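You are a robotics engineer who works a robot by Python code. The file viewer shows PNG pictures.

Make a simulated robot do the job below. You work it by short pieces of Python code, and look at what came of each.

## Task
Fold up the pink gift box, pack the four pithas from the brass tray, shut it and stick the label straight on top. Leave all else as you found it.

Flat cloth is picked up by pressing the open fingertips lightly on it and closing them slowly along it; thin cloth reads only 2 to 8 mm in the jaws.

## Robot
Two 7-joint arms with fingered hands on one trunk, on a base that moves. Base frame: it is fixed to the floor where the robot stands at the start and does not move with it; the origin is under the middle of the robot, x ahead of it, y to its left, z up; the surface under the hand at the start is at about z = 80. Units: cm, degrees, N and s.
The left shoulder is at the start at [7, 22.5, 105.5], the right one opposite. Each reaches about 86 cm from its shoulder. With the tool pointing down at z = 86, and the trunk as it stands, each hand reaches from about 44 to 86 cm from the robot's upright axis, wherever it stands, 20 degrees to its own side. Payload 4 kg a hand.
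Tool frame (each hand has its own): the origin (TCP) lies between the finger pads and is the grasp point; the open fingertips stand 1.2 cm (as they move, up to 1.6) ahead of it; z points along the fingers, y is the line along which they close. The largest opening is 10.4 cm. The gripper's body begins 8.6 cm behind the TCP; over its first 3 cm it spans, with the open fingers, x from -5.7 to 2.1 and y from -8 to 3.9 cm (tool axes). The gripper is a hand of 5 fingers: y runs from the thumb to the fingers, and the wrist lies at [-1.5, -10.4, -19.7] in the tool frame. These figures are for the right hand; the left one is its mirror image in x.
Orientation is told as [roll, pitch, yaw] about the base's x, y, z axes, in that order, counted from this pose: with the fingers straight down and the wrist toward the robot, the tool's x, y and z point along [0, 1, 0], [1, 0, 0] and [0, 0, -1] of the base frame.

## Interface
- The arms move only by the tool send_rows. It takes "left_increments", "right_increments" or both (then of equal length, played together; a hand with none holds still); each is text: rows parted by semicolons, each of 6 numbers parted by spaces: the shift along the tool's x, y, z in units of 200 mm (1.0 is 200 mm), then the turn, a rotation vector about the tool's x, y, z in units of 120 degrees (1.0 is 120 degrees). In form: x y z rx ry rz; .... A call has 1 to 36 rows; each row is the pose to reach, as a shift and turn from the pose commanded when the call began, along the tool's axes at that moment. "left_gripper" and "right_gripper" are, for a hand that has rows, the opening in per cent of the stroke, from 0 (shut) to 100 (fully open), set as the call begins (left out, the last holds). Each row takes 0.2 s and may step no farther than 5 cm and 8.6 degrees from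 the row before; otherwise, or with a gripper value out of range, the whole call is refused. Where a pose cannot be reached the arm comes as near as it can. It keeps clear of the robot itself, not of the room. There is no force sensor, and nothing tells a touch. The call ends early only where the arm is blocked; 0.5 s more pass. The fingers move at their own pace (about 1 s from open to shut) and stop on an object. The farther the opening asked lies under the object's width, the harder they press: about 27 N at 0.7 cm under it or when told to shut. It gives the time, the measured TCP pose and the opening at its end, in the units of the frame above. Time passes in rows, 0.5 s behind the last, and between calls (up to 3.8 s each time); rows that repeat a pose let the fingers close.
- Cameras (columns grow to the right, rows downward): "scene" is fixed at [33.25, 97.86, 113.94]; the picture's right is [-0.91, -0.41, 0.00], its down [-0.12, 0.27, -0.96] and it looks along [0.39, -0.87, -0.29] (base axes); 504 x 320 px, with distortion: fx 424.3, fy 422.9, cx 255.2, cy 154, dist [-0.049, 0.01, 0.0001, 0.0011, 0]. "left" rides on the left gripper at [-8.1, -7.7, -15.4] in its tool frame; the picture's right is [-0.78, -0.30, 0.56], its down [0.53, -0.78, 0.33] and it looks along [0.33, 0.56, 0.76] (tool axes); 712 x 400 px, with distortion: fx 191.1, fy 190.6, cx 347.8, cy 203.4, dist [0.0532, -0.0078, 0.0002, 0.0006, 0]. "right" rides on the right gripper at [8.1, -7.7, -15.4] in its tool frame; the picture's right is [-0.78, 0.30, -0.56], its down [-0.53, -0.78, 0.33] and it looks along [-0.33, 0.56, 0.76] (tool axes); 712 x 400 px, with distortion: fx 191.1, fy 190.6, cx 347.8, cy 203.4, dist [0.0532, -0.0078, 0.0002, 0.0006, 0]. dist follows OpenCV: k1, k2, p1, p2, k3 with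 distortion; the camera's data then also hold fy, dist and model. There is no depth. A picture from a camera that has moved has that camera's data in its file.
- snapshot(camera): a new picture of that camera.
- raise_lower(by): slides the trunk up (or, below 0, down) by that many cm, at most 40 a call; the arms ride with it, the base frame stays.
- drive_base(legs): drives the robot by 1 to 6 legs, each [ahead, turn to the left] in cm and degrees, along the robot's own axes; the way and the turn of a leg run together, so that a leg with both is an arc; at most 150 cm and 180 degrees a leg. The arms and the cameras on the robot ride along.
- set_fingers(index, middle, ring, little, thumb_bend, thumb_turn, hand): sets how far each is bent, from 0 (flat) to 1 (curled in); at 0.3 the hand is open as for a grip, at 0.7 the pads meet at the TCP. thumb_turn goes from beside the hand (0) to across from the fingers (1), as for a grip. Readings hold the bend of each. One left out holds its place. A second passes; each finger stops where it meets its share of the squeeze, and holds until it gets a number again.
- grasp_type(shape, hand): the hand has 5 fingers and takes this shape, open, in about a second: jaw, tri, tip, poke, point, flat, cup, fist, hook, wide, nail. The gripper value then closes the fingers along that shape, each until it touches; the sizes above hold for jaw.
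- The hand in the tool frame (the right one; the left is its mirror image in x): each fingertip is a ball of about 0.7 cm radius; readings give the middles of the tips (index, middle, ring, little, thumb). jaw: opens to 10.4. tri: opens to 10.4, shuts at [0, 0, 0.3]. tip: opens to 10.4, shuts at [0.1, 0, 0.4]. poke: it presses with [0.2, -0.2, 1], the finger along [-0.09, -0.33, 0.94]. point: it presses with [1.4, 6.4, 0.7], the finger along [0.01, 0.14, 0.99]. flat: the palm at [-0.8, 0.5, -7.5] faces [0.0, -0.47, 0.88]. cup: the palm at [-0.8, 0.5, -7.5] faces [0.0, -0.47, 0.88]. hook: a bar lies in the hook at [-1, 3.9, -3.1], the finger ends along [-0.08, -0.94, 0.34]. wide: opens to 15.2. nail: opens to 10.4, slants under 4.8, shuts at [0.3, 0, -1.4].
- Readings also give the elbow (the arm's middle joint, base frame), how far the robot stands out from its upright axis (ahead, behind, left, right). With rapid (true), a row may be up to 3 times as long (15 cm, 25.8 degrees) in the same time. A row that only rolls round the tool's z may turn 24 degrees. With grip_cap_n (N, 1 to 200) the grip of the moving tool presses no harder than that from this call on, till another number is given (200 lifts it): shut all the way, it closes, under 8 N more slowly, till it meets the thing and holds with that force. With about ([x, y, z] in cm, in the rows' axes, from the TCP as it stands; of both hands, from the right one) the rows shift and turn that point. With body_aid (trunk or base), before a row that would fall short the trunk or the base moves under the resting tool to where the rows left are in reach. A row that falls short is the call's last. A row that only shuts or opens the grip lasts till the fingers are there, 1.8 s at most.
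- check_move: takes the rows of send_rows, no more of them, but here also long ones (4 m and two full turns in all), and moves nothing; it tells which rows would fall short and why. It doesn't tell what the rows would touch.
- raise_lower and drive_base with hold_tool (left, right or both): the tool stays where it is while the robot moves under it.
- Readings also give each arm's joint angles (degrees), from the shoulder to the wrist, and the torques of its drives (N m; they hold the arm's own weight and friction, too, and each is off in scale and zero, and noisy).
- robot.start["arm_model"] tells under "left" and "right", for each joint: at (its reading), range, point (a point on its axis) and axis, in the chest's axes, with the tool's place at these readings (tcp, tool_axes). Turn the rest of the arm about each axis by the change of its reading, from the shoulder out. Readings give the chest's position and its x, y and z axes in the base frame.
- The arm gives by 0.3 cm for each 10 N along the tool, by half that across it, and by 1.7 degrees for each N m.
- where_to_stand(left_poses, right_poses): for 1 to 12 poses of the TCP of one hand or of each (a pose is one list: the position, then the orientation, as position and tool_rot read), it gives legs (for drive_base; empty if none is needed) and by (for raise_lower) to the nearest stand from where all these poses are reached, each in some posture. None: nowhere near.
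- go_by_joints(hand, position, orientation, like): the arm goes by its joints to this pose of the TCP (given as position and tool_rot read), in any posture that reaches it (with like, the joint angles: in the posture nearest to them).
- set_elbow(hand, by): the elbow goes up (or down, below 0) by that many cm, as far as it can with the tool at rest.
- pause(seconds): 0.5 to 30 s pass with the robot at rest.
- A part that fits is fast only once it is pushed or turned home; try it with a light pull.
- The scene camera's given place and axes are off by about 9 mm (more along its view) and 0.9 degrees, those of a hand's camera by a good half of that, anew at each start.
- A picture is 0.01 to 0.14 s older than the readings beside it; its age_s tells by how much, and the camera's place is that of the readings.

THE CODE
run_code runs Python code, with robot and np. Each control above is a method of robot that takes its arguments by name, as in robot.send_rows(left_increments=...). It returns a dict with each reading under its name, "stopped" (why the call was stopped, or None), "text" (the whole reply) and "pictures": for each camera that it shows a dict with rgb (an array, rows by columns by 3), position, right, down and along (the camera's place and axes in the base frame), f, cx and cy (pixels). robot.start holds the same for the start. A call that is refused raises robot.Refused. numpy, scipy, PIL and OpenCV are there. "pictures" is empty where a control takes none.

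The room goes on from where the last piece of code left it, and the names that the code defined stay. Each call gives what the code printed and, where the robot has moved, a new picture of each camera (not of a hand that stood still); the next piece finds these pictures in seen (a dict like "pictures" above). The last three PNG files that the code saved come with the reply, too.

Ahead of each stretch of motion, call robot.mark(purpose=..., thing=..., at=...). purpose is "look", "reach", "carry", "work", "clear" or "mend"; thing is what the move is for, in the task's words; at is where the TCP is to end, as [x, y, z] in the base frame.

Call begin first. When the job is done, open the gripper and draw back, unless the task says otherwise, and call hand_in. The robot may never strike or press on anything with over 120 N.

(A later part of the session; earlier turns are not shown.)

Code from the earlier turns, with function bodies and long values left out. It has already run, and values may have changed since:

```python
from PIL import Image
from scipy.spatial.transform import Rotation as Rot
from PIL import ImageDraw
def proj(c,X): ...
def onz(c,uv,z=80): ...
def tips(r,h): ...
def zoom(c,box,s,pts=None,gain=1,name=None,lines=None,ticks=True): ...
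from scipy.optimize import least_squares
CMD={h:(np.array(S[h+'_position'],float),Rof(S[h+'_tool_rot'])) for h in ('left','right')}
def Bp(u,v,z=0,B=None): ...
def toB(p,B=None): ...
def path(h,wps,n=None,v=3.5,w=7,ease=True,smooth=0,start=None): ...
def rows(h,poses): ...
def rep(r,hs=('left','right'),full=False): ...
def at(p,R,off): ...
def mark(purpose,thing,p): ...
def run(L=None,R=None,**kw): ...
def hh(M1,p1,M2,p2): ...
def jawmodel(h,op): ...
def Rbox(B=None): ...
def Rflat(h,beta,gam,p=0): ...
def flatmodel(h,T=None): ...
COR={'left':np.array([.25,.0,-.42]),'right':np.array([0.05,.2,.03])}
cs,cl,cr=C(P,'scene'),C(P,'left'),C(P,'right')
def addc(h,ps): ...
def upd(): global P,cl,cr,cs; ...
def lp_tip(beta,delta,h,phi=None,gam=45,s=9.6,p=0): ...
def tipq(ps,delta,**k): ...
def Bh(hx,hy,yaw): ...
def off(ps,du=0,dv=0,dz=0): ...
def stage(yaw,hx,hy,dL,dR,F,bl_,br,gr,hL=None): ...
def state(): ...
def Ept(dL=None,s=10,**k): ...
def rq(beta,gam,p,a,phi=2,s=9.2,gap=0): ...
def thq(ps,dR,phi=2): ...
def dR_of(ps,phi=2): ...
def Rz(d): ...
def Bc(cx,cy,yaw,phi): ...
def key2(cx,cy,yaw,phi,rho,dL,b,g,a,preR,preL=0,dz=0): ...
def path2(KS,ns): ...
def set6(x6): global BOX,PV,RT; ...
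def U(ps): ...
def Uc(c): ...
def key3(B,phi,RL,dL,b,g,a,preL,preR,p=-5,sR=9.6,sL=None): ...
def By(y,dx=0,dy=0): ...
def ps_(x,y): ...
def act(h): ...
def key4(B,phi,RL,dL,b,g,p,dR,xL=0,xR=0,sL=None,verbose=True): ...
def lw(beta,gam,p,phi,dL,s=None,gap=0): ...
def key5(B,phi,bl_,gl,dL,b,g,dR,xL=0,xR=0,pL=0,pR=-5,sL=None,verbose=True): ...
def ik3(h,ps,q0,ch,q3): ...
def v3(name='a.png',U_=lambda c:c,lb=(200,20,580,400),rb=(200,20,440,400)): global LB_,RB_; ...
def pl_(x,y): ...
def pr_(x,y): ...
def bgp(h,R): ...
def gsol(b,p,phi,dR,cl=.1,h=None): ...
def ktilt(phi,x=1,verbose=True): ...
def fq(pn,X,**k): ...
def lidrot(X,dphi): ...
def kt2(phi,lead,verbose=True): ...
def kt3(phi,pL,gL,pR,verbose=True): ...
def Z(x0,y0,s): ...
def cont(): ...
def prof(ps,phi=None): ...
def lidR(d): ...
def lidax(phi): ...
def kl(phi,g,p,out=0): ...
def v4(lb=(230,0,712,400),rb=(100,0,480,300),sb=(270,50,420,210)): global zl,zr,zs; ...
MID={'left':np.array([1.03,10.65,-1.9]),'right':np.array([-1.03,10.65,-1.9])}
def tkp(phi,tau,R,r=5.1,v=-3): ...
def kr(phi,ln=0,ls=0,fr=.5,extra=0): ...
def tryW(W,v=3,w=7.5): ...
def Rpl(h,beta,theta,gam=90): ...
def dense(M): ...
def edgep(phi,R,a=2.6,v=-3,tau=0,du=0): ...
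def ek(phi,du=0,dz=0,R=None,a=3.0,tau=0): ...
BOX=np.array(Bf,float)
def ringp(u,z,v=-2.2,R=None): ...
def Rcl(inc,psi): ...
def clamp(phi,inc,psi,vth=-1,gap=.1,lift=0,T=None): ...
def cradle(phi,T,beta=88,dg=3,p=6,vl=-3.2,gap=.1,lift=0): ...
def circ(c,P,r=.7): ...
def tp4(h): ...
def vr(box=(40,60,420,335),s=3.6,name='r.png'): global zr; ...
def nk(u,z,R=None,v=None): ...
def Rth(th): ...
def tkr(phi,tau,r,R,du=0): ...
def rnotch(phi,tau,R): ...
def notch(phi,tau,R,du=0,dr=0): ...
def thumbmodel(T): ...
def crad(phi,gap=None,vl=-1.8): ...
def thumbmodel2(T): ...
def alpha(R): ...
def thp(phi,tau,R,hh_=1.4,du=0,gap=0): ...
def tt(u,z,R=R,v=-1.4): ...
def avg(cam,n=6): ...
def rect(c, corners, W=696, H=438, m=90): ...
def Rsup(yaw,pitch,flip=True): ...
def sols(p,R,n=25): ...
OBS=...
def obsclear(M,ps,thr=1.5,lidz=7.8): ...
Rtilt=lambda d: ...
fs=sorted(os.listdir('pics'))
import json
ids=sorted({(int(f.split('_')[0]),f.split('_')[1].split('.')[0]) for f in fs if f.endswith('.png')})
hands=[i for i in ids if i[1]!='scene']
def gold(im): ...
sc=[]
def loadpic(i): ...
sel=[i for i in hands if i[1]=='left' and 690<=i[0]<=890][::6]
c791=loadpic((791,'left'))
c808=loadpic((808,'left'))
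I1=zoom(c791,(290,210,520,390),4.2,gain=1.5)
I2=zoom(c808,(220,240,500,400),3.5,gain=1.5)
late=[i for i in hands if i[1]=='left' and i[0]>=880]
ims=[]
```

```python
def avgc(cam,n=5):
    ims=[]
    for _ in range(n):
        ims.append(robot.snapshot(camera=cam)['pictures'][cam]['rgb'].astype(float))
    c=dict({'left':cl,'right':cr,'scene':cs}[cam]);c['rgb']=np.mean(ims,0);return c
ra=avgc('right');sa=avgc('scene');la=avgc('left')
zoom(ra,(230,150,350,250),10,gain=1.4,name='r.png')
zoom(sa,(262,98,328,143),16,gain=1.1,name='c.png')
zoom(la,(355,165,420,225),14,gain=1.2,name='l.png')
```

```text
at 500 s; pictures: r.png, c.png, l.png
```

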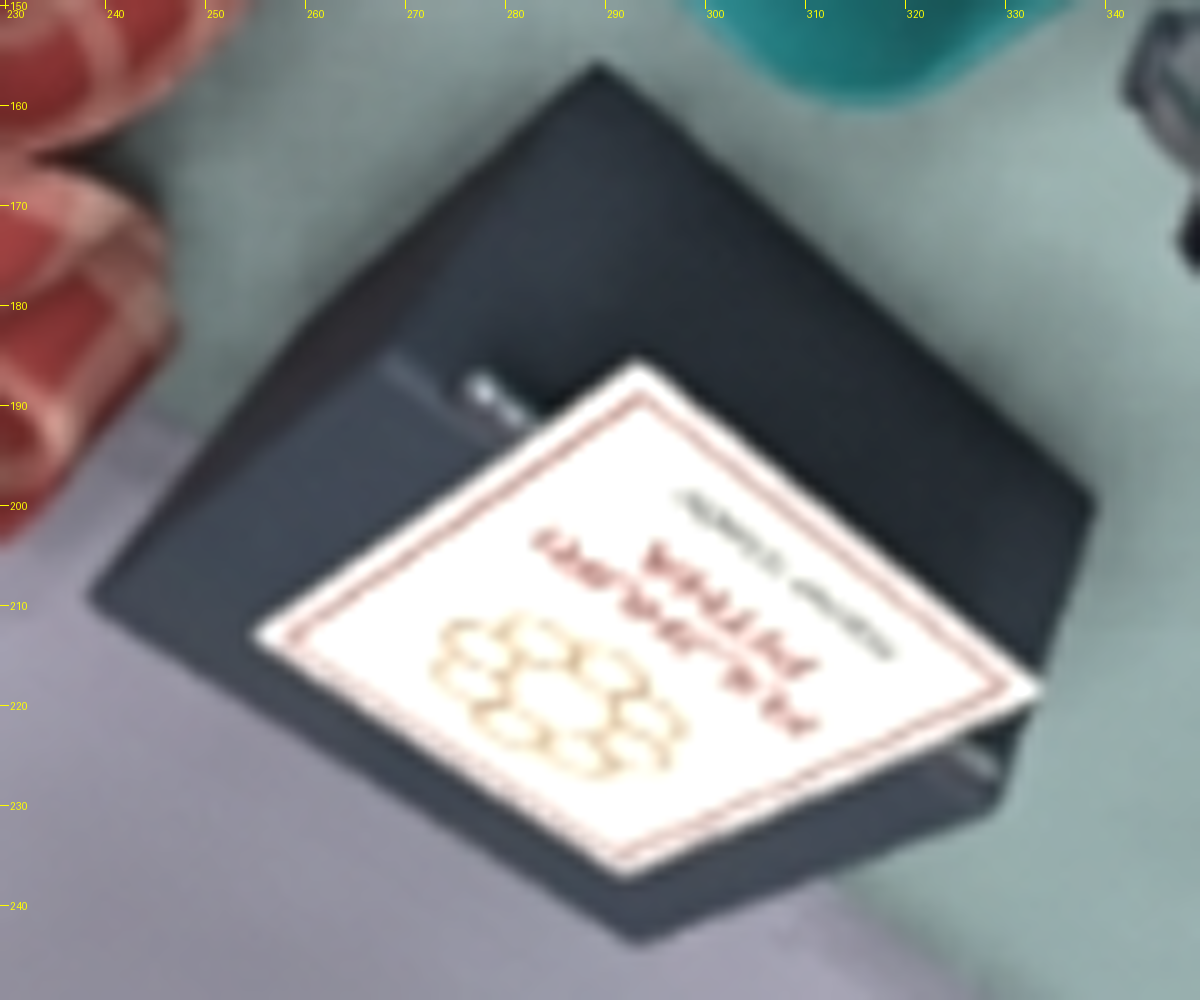

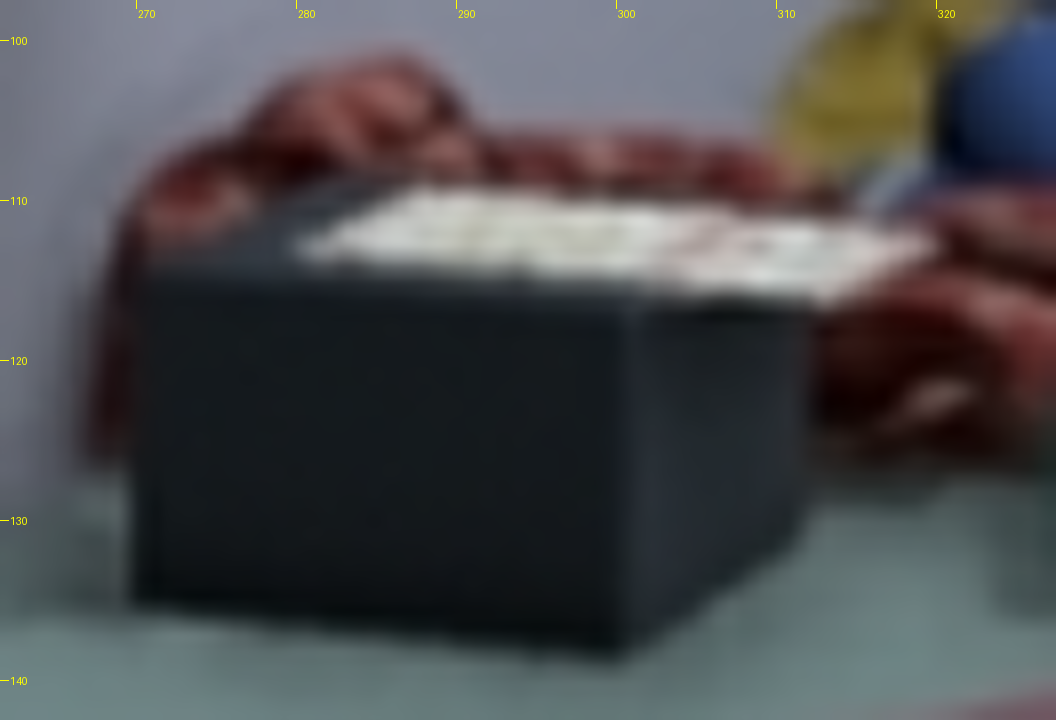

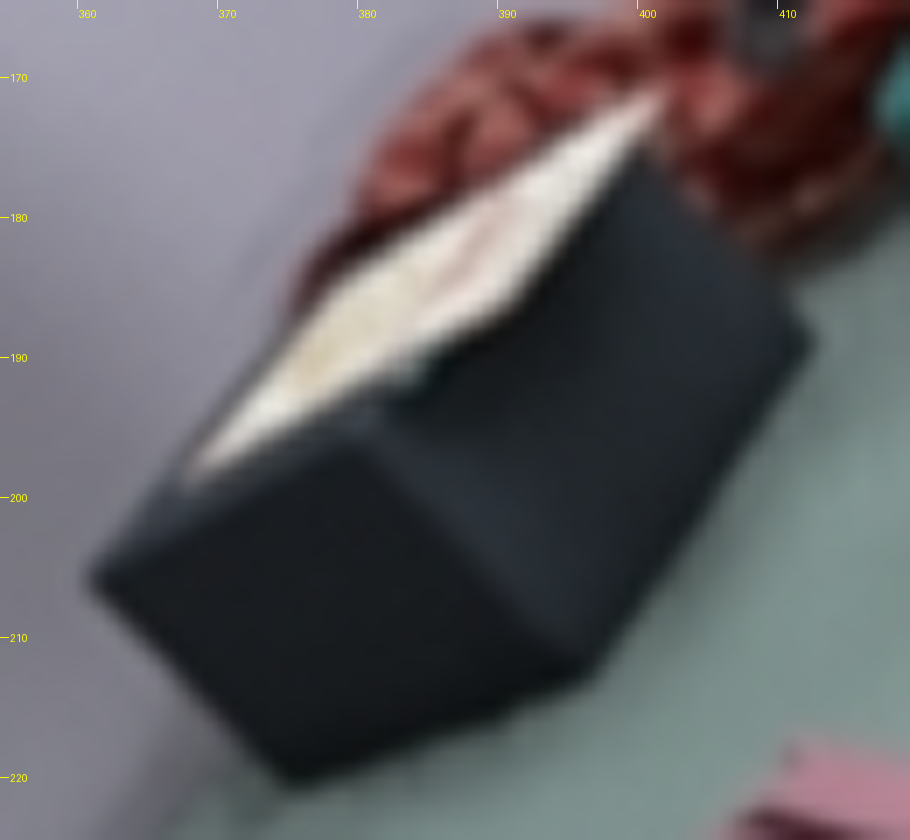

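```python
z1,z2,z3=Z(230,150,10),Z(262,98,16),Z(355,165,14)
CN={'nr':(-1,-1),'nl':(-1,1),'fl':(1,1),'fr':(1,-1)}
ob=[(ra,'nr',z1(638,352),1),(ra,'nl',z1(1050,690),1),(ra,'fl',z1(625,880),1),(ra,'fr',z1(248,636),1),
(sa,'nl',z2(832,305),.7),(sa,'nr',z2(945,240),.7),(sa,'fl',z2(293,248),.7),(sa,'fr',z2(410,185),.7),
(la,'nl',z3(510,305),.5),(la,'nr',z3(672,88),.5),(la,'fl',z3(183,485),.5),(la,'fr',z3(335,290),.5)]
def labc(x,k): return x[:3]+Rot.from_euler('xyz',x[3:6],degrees=True).apply([CN[k][0]*x[6]/2,CN[k][1]*x[7]/2,0])
def fitlab(ob,x0,free,w0=None):
    x0=np.array(x0,float)
    def un(y): x=x0.copy();x[free]=y;return x
    f=lambda y:np.concatenate([(proj(c,labc(un(y),k))-np.array(p))*w for c,k,p,w in ob])
    s=least_squares(f,x0[free],loss='soft_l1');x=un(s.x);print('label',x,'res',np.round(np.linalg.norm(s.fun.reshape(-1,2),axis=1),1));return x
X0=fitlab(ob,[77.5,-35.5,87.3,0,0,0,11.5,8],[0,1,2,5,6,7])
X1=fitlab(ob,X0,[0,1,2,3,4,5,6,7])
print({k:labc(X0,k) for k in CN})
print('block foot',onz(ra,z1(598,58),79.92),onz(ra,z1(1100,500),79.92),'top',[onz(ra,z1(*p),X0[2]-.1) for p in((385,355),(998,812),(638,948),(85,597))],'bar',onz(ra,z1(478,385),X0[2]-.3),onz(ra,z1(990,770),X0[2]-.3))
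print('teal',[onz(cr,p,85) for p in((314,161),(345,146),(450,73))],[onz(cr,p,84) for p in((314,161),(450,73))])
```

```text
label [ 77.84 -35.67  87.44   0.     0.     0.33  11.97   7.87] res [0.1 0.4 0.8 0.6 1.2 1.2 1.5 0.8 0.6 0.8 0.4 0.2]
label [ 77.83 -35.65  87.44   0.01  -1.45   0.05  11.67   7.89] res [0.2 0.4 0.4 0.4 1.2 1.2 1.4 0.9 0.4 0.4 0.5 0.5]
{'nr': array([ 71.88, -39.64,  87.44]), 'nl': array([ 71.83, -31.77,  87.44]), 'fl': array([ 83.8 , -31.7 ,  87.44]), 'fr': array([ 83.84, -39.57,  87.44])}
block foot [ 75.65 -41.69  79.92] [ 75.54 -29.74  79.92] top [array([ 75.42, -41.63,  87.34]), array([ 75.32, -29.75,  87.34]), array([ 86.32, -29.72,  87.34]), array([ 86.19, -41.69,  87.34])] bar [ 74.95 -40.49  87.14] [ 74.8  -30.49  87.14]
teal [array([ 68.5 , -39.83,  85.  ]), array([ 63.62, -39.03,  85.  ]), array([ 52.41, -38.71,  85.  ])] [array([ 69.36, -39.58,  84.  ]), array([ 52.42, -38.39,  84.  ])]
at 500 s; pictures: none, as the robot has not moved
```

```python
OBS['teal']=([33,-70,79],[69,-38.6,85.2]);OBS['block']=([75.3,-41.7,79],[86.3,-29.7,87.3]);OBS['bar']=([74.5,-40.6,86.6],[75.3,-30.4,87.3]);OBS['label']=([71.9,-39.6,87.3],[83.8,-31.7,87.45])
FLf=flatmodel('left')
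RW_=Rflat('left',62,90,28);WAIT=at(Bp(3.5,5,14),RW_,MID['left']);PRESS=at(Bp(4.2,-2,8.6),RW_,MID['left'])
for YO in (5,10,15):
    RP=Rsup(YO,0);PP=np.array([72.55,-33.9,87.38]);J30=jawmodel('right',30)
    print(YO,'pre',obsclear(J30,(PP+[-3,0,0],RP),2),'pinch',obsclear(J30,(PP,RP),2))
    Rl=Rtilt(19)@Rsup(BOX[3]+YO,0);far=Bp(6.0,-2+1.77,7.85);PL=(far+Rtilt(19)@Rbox()@np.array([-11.15,0,0]),Rl)
    print('   place',toB(PL[0]),obsclear(jawmodel('right',0),PL,1.5,7.95),obsclear(jawmodel('right',20),PL,1.5,7.95),hh(jawmodel('right',0),PL,FLf,PRESS))
    seq=[(PP+[-3,0,0],RP),(PP,RP),(PP+[-2,2,6],RP),(Bp(-3,-14,16),Rsup(YO-15,10)),off(PL,0,0,2),PL,off(PL,-5,0,1)]
    c_=CMD['left'];ls=[c_,c_,off(c_,0,0,4),WAIT,WAIT,PRESS,PRESS]
    rr=robot.check_move(right_increments=rows('right',seq),left_increments=rows('left',ls));print('  ',rr['text'][:400].split('fingertips')[0])
```

```text
5 pre {'teal-palm': 1.8} pinch {'teal-palm': 1.8, 'block-idx': 1.6, 'label-idx': 1.5, 'bar-idx': 1.4}
   place [-4.54 -0.23 11.48] {'box-idx2': 0.6} {'box-idx': 0.2} (0.0, np.str_('th'), np.str_('th'))
   every row is in reach
left 
10 pre {'teal-palm': 1.2} pinch {'teal-palm': 1.2, 'block-idx': 1.6, 'label-idx': 1.5, 'bar-idx': 1.4}
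   place [-4.54 -0.23 11.48] {'box-idx2': 0.5} {'box-idx': 0.1} (0.0, np.str_('th'), np.str_('th'))
   every row is in reach
left 
15 pre {'teal-palm': 0.5} pinch {'teal-palm': 0.5, 'block-idx': 1.5, 'label-idx': 1.5, 'bar-idx': 1.4}
   place [-4.54 -0.23 11.48] {'box-idx2': 0.4} {'box-idx': 0.1} (0.0, np.str_('th'), np.str_('th'))
   every row is in reach
left
at 500 s; pictures: scene
```

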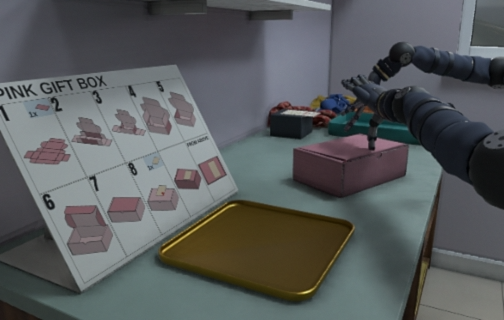

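```python
YO=5;RP=Rsup(YO,0);PP=np.array([72.55,-33.9,87.38])
COR['right']=np.array([.15,.15,-.04])
mark('reach','label',PP)
r=robot.grasp_type(shape='jaw',hand='right');LAST=r
Rr=path('right',[addc('right',(PP+[-5.2,0,3.2],Rsup(YO,3))),addc('right',(PP+[-3.2,0,.3],RP)),addc('right',(PP,RP))],n=9,smooth=.4)
print([obsclear(jawmodel('right',max(30,100-20*k)),w,1.2) for k,w in enumerate(Rr)])
r=run(None,Rr,rg=28)
upd()
LBn=[[labc(X0,k) for k in('nr','nl','fl','fr','nr')]]
zoom(cr,(240,180,460,370),5,gain=1.3,lines=LBn,pts=tp4('right'),name='r.png')
zoom(cs,(262,70,380,145),10,gain=1.4,lines=LBn,pts=tp4('right'),name='c.png')
zoom(cl,(355,120,450,225),9,gain=1.4,lines=LBn,pts=tp4('right'),name='l.png')
print(np.round(tips(LAST,'right'),2).tolist())
```

```text
[{}, {}, {}, {}, {}, {}, {}, {}, {}]
t 502.9 chest [-2.12, -0.13, 114.52]
right pos [ 72.39 -34.02  87.37] err [-0.31 -0.27  0.03] rot err [ 0.  -0.  -0.4] open 3.1 jaw elbow [23.24, -44.13, 97.36]
   q [44.1, 43.2, -44.8, 78.8, 36.9, -42.6, -154.2] tq [14.39, 6.33, 6.93, 3.02, -0.21, 1.31, -0.16]
   bend [0.59, 0.59, 0.59, 0.59, 0.58, 1.0] tips [[0.51, 2.17, 0.37], [-1.15, 2.07, 0.37], [-2.77, 2.16, 0.0], [-4.25, 2.34, -1.19], [0.0, -2.22, 0.24]]
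   tips in box [[34.65, -23.18, 5.28], [33.8, -21.75, 5.38], [32.65, -20.55, 5.29], [30.87, -19.89, 5.11], [34.28, -22.81, 9.67]]
[[72.8, -34.5, 85.2], [72.67, -32.84, 85.3], [72.17, -31.26, 85.21], [70.86, -29.88, 85.03], [72.63, -34.0, 89.59]]
at 503 s; pictures: scene, right, r.png, c.png, l.png
```

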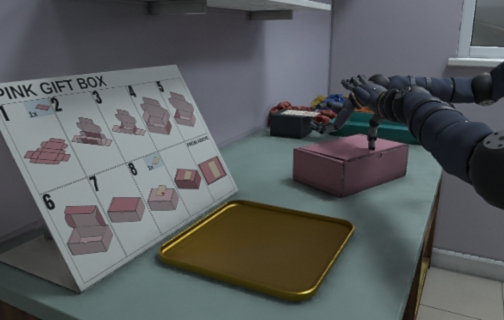

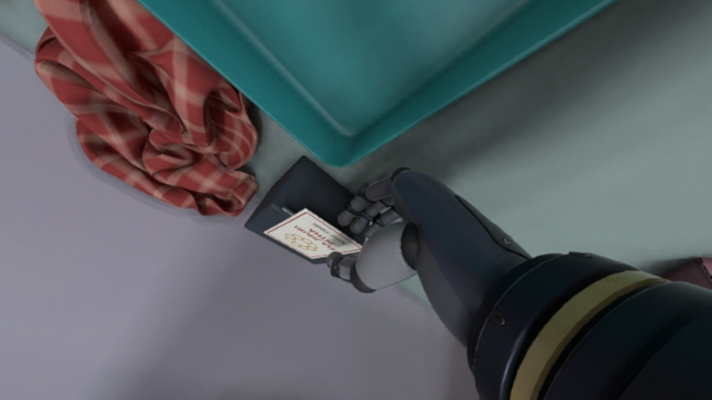

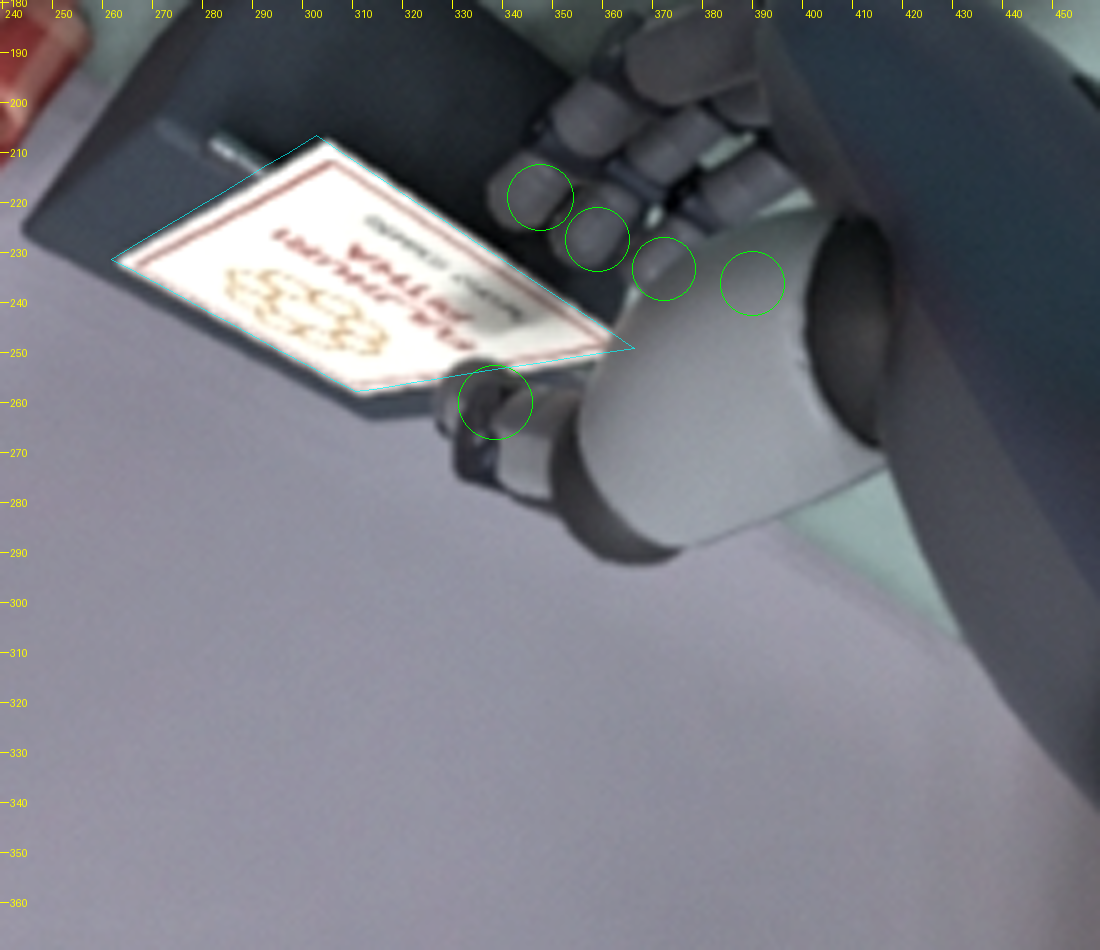

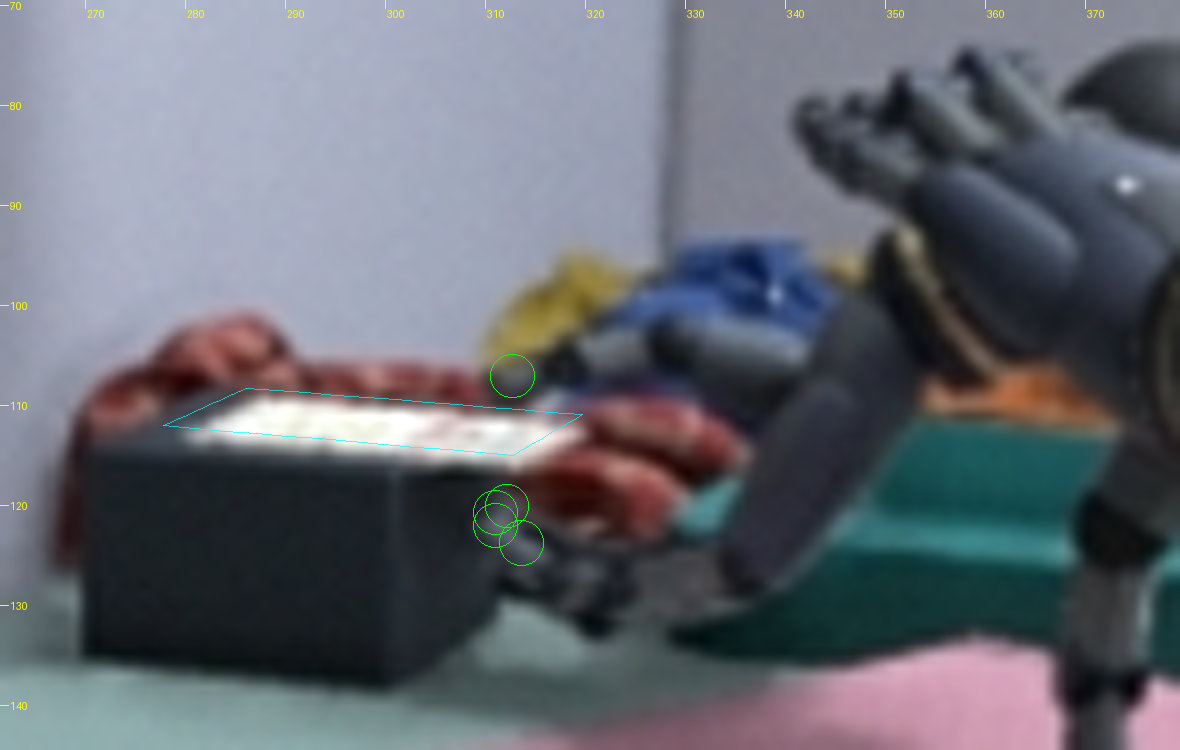

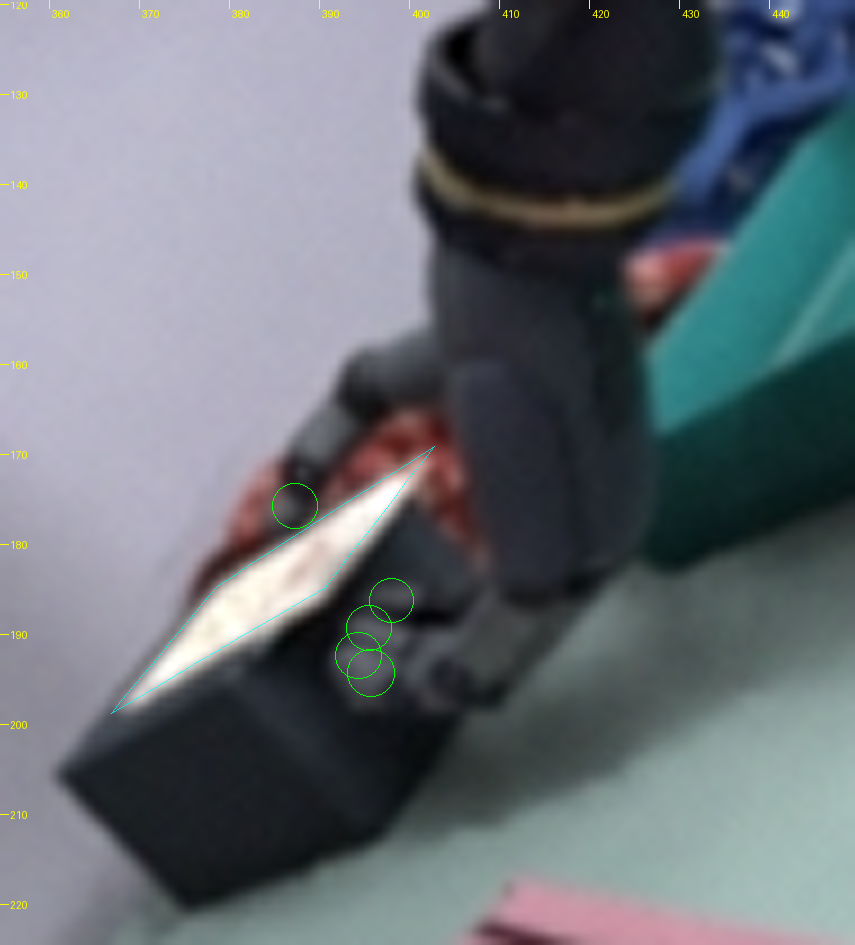

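```python
G=(CMD['right'][0]+[.4,0,-.15],CMD['right'][1])
r=run(None,[G],rg=14,quiet=True)
r=run(None,[G],rg=0,grip_cap_n=10)
upd()
zoom(cr,(240,180,460,330),5,gain=1.3,lines=LBn,pts=tp4('right'),name='r.png')
zoom(cs,(262,90,350,145),12,gain=1.4,lines=LBn,pts=tp4('right'),name='c.png')
print(np.round(tips(LAST,'right'),2).tolist())
```

```text
t 505.1 chest [-2.12, -0.13, 114.53]
right pos [ 73.   -34.02  87.28] err [-0.1  -0.27  0.09] rot err [ 0.09 -0.05 -0.2 ] open 0.02 jaw elbow [23.96, -43.66, 97.7]
   q [44.8, 42.4, -45.1, 77.2, 37.2, -42.1, -155.0] tq [13.54, 6.0, 5.72, 2.71, 0.12, 0.62, -0.13]
   bend [0.71, 0.71, 0.72, 0.72, 0.68, 1.0] tips [[0.59, 0.13, 0.35], [-1.14, 0.31, 0.31], [-2.8, -0.01, 0.05], [-4.23, 0.19, -1.22], [0.01, -0.95, 0.22]]
   tips in box [[35.22, -22.98, 7.23], [34.3, -21.52, 7.05], [33.22, -20.23, 7.37], [31.39, -19.66, 7.17], [34.81, -22.56, 8.31]]
[[73.4, -34.58, 87.15], [73.21, -32.86, 86.97], [72.82, -31.23, 87.29], [71.43, -29.91, 87.09], [73.22, -34.01, 88.23]]
at 505 s; pictures: scene, right, r.png, c.png
```

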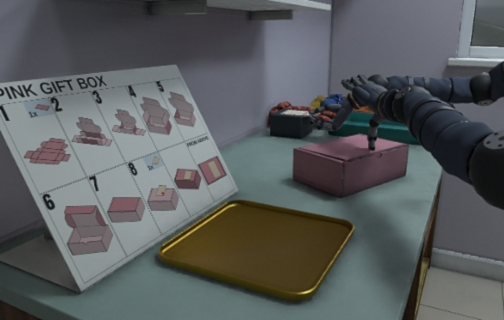

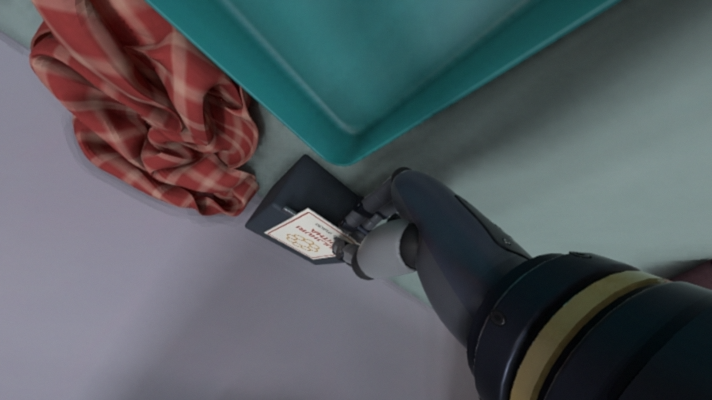

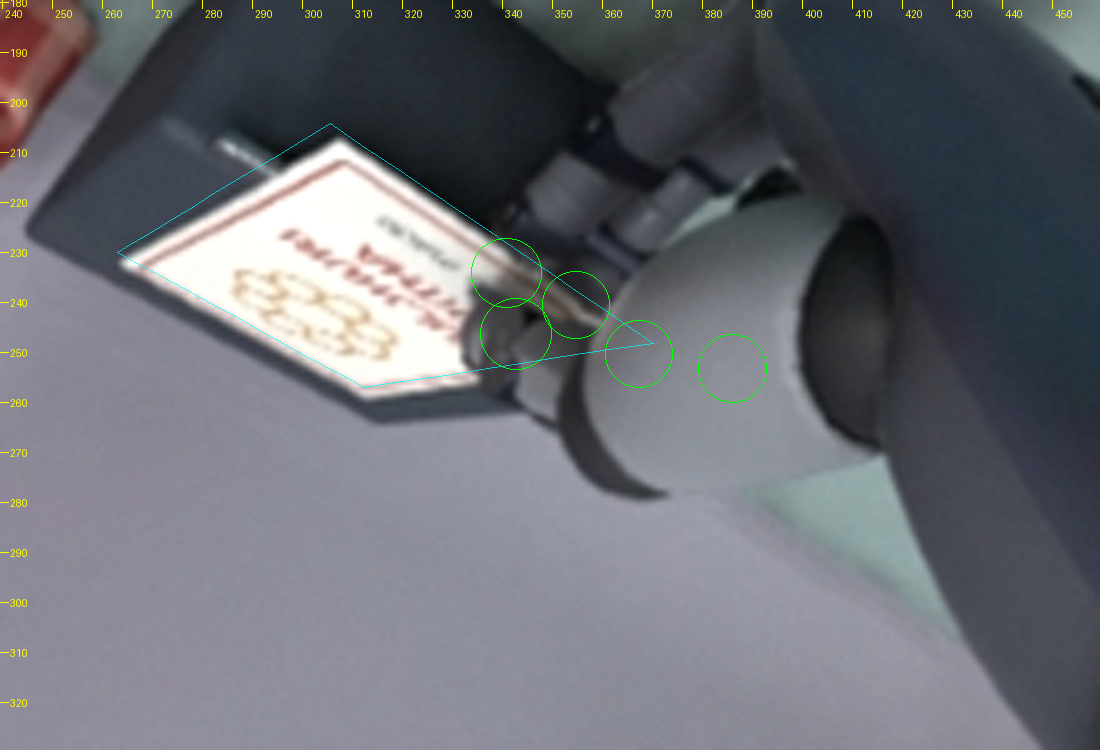

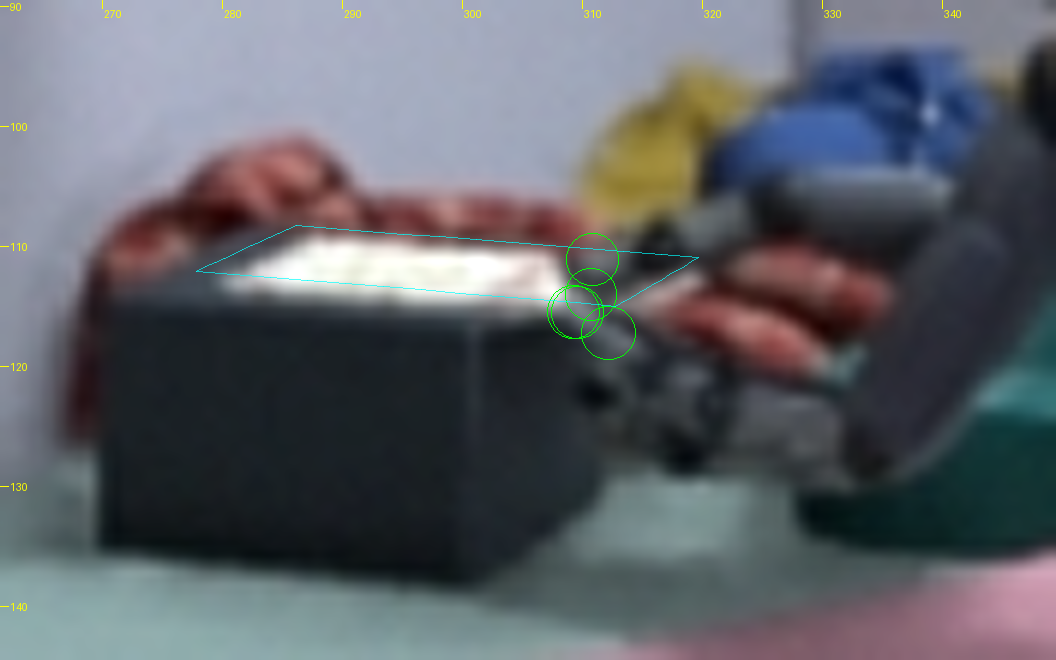

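```python
c0=CMD['right']
Rr=path('right',[(c0[0]+[-1.5,.1,.8],c0[1]),(c0[0]+[-3.5,.6,3.0],c0[1])],n=6)
mark('carry','label',Bp(-4.5,-.2,11.4))
r0=LAST
r=run(None,Rr)
upd()
sh=act('right')[0]-np.array(r0['right_position']);LBm=[[p+sh for p in LBn[0]]]
zoom(cr,(220,150,460,330),5,gain=1.3,lines=LBm,name='r.png')
zoom(cs,(262,80,370,145),11,gain=1.4,lines=LBm,name='c.png')
zoom(cl,(355,130,450,225),9,gain=1.4,lines=LBm,name='l.png')
```

```text
t 507.3 chest [-2.12, -0.13, 114.52]
right pos [ 69.53 -33.41  90.15] err [-0.07 -0.26 -0.04] rot err [ 0.09  0.04 -0.4 ] open 0.01 jaw elbow [21.57, -46.17, 98.45]
   q [42.2, 48.0, -43.4, 89.6, 35.8, -48.0, -149.1] tq [13.91, 6.31, 7.08, 2.96, -0.23, 1.26, -0.16]
   bend [0.71, 0.72, 0.72, 0.72, 0.69, 1.0] tips [[0.57, 0.15, 0.41], [-1.15, 0.08, 0.3], [-2.8, -0.01, 0.05], [-4.23, 0.19, -1.22], [-0.07, -0.77, 0.25]]
   tips in box [[31.88, -23.93, 10.08], [30.9, -22.51, 10.15], [29.84, -21.22, 10.24], [28.02, -20.64, 10.05], [31.42, -23.46, 11.0]]
at 507 s; pictures: scene, right, r.png, c.png, l.png
```

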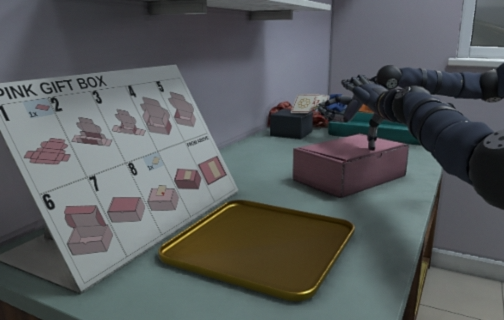

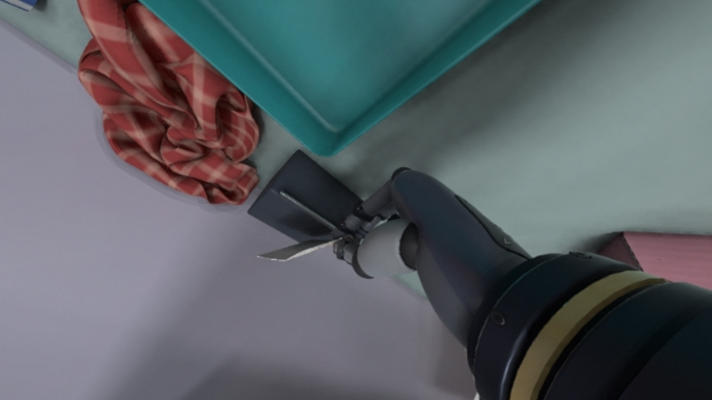

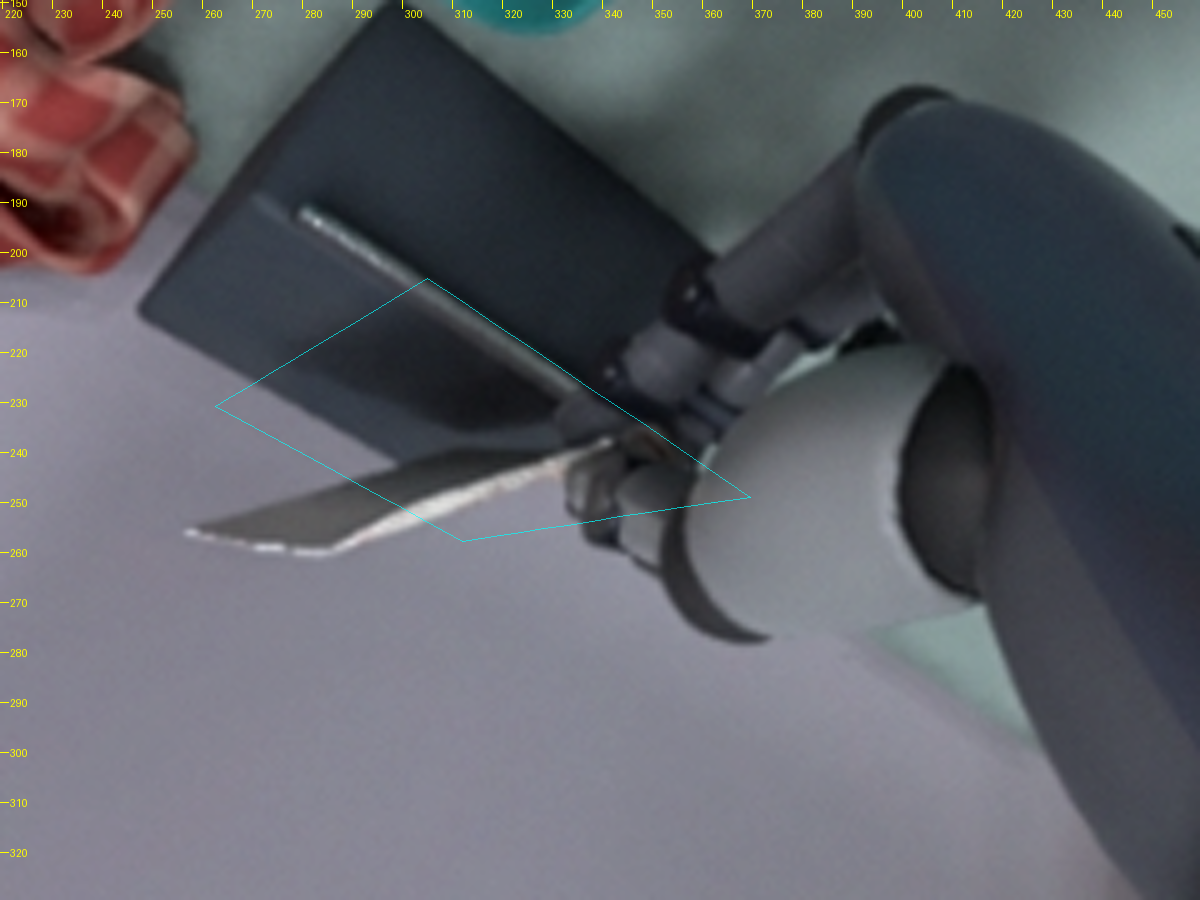

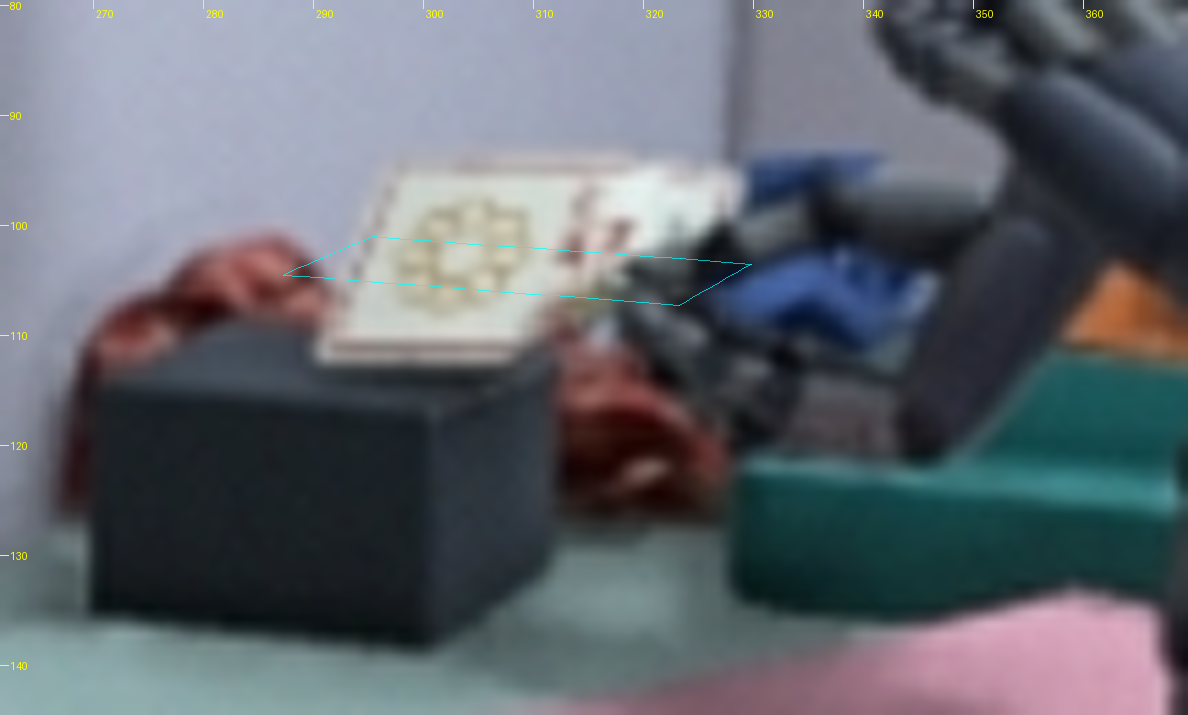

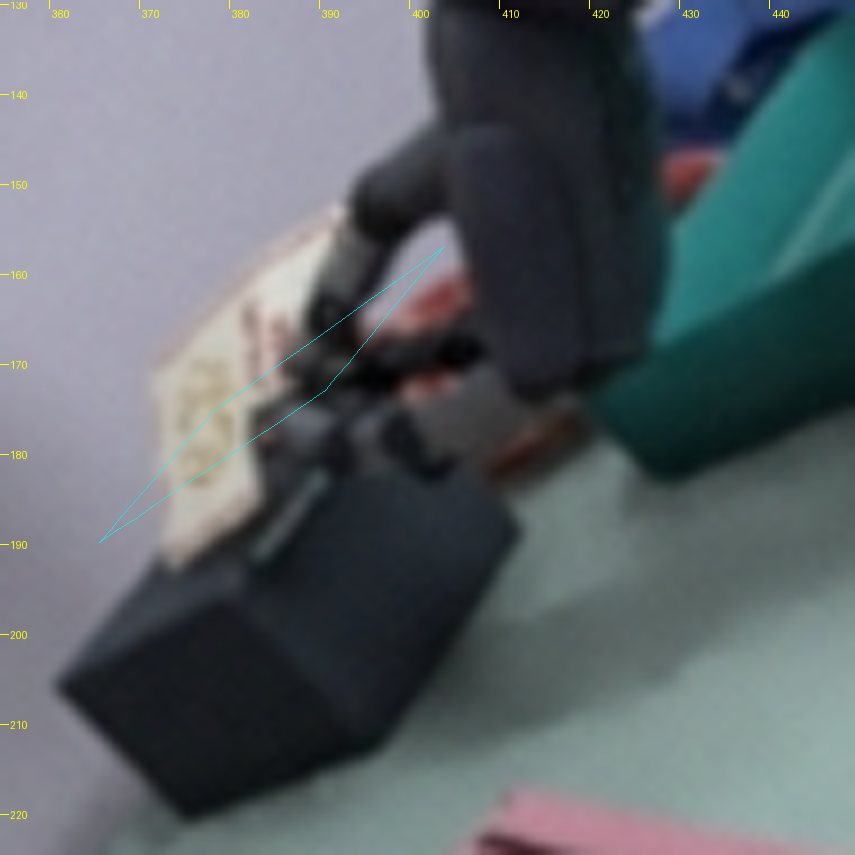

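```python
ra=avgc('right');sa=avgc('scene');la=avgc('left')
zoom(ra,(250,215,380,285),11,gain=2.2,pts=tp4('right'),name='r.png')
zoom(sa,(284,86,340,122),24,gain=1.2,name='c.png')
zoom(la,(364,143,412,198),18,gain=1.4,name='l.png')
```

```text
at 507 s; pictures: r.png, c.png, l.png
```

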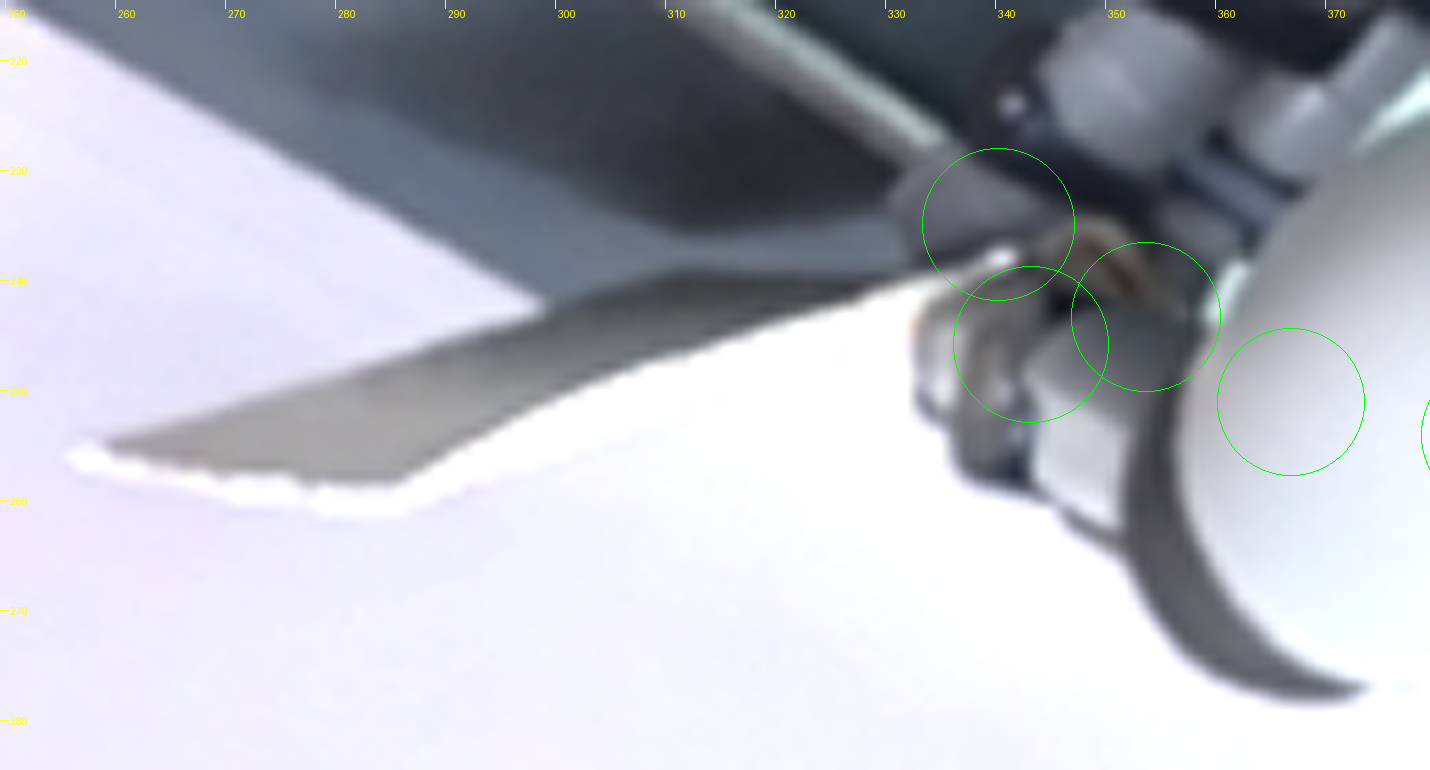

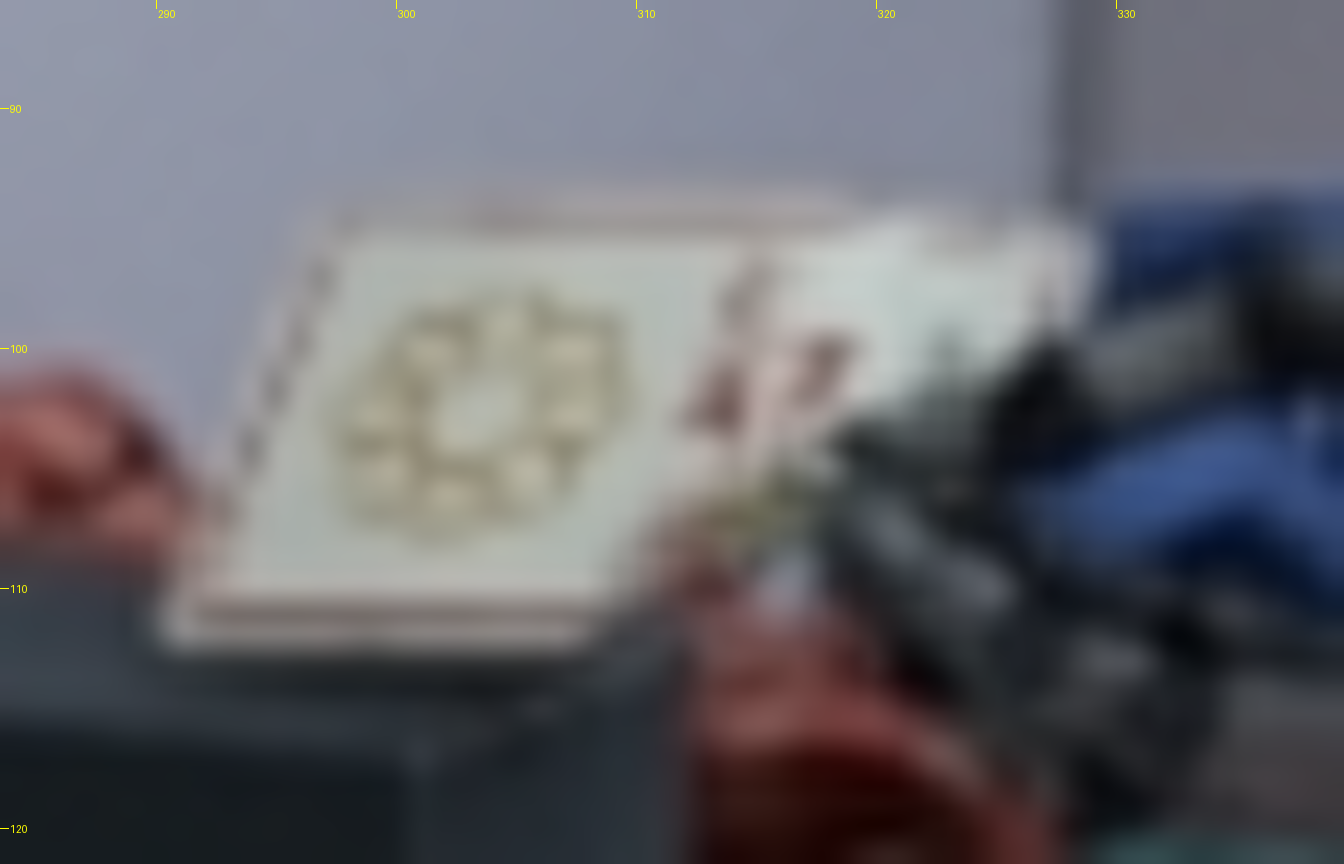

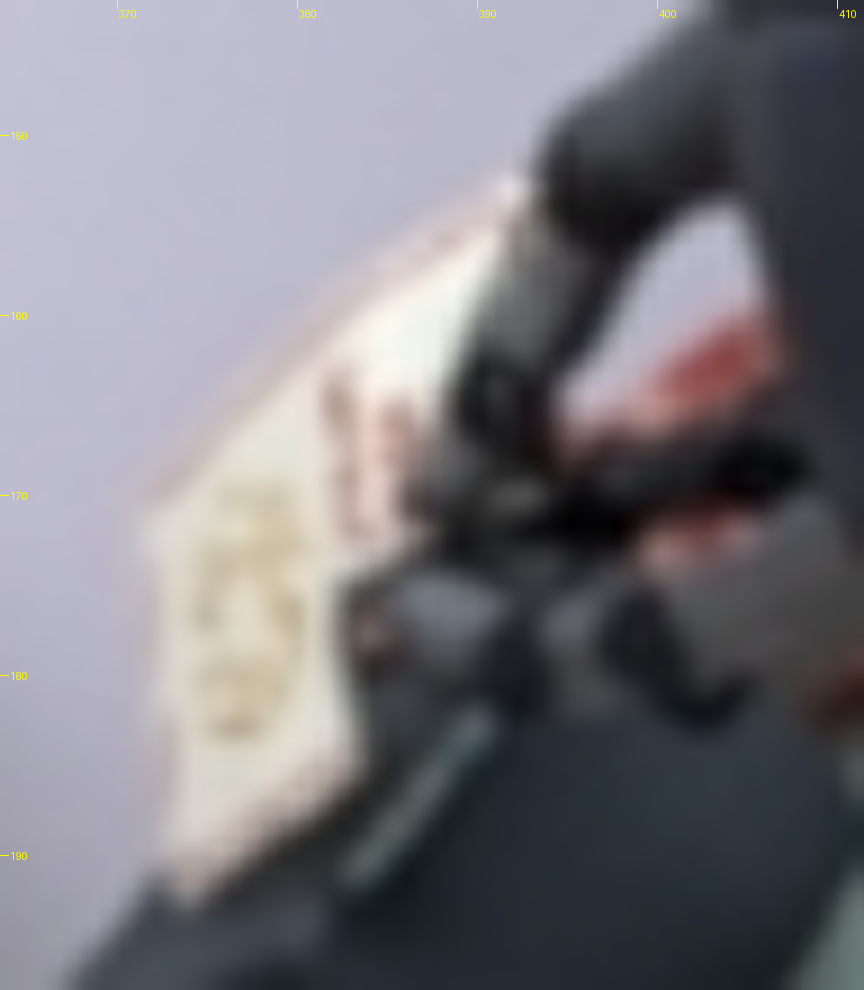

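```python
r=robot.set_fingers(middle=.55,ring=.55,little=.55,hand='right');LAST=r;rep(r,['right'])
upd();ra=avgc('right',3);sa=avgc('scene');la=avgc('left')
zoom(ra,(230,190,390,300),8,gain=1.5,pts=tp4('right'),name='r.png')
zoom(sa,(280,84,344,128),20,gain=1.2,name='c.png')
zoom(la,(360,140,416,204),15,gain=1.4,name='l.png')
```

```text
t 508.2 chest [-2.12, -0.13, 114.52]
right pos [ 69.54 -33.4   90.14] err [-0.06 -0.25 -0.05] rot err [ 0.   0.  -0.3] open 0.01 fingers elbow [21.57, -46.17, 98.45]
   q [42.2, 48.0, -43.4, 89.6, 35.8, -48.0, -149.1] tq [13.22, 6.77, 7.65, 2.78, -0.24, 1.25, -0.18]
   bend [0.71, 0.7, 0.7, 0.71, 0.69, 1.0] tips [[0.61, 0.06, 0.37], [-1.05, 0.75, 0.28], [-2.73, 0.56, -0.01], [-4.18, 0.81, -1.2], [-0.1, -0.78, 0.18]]
   tips in box [[31.87, -23.97, 10.16], [30.94, -22.59, 9.47], [29.83, -21.3, 9.66], [28.06, -20.67, 9.41], [31.34, -23.46, 11.0]]
at 508 s; pictures: scene, r.png, c.png, l.png
```

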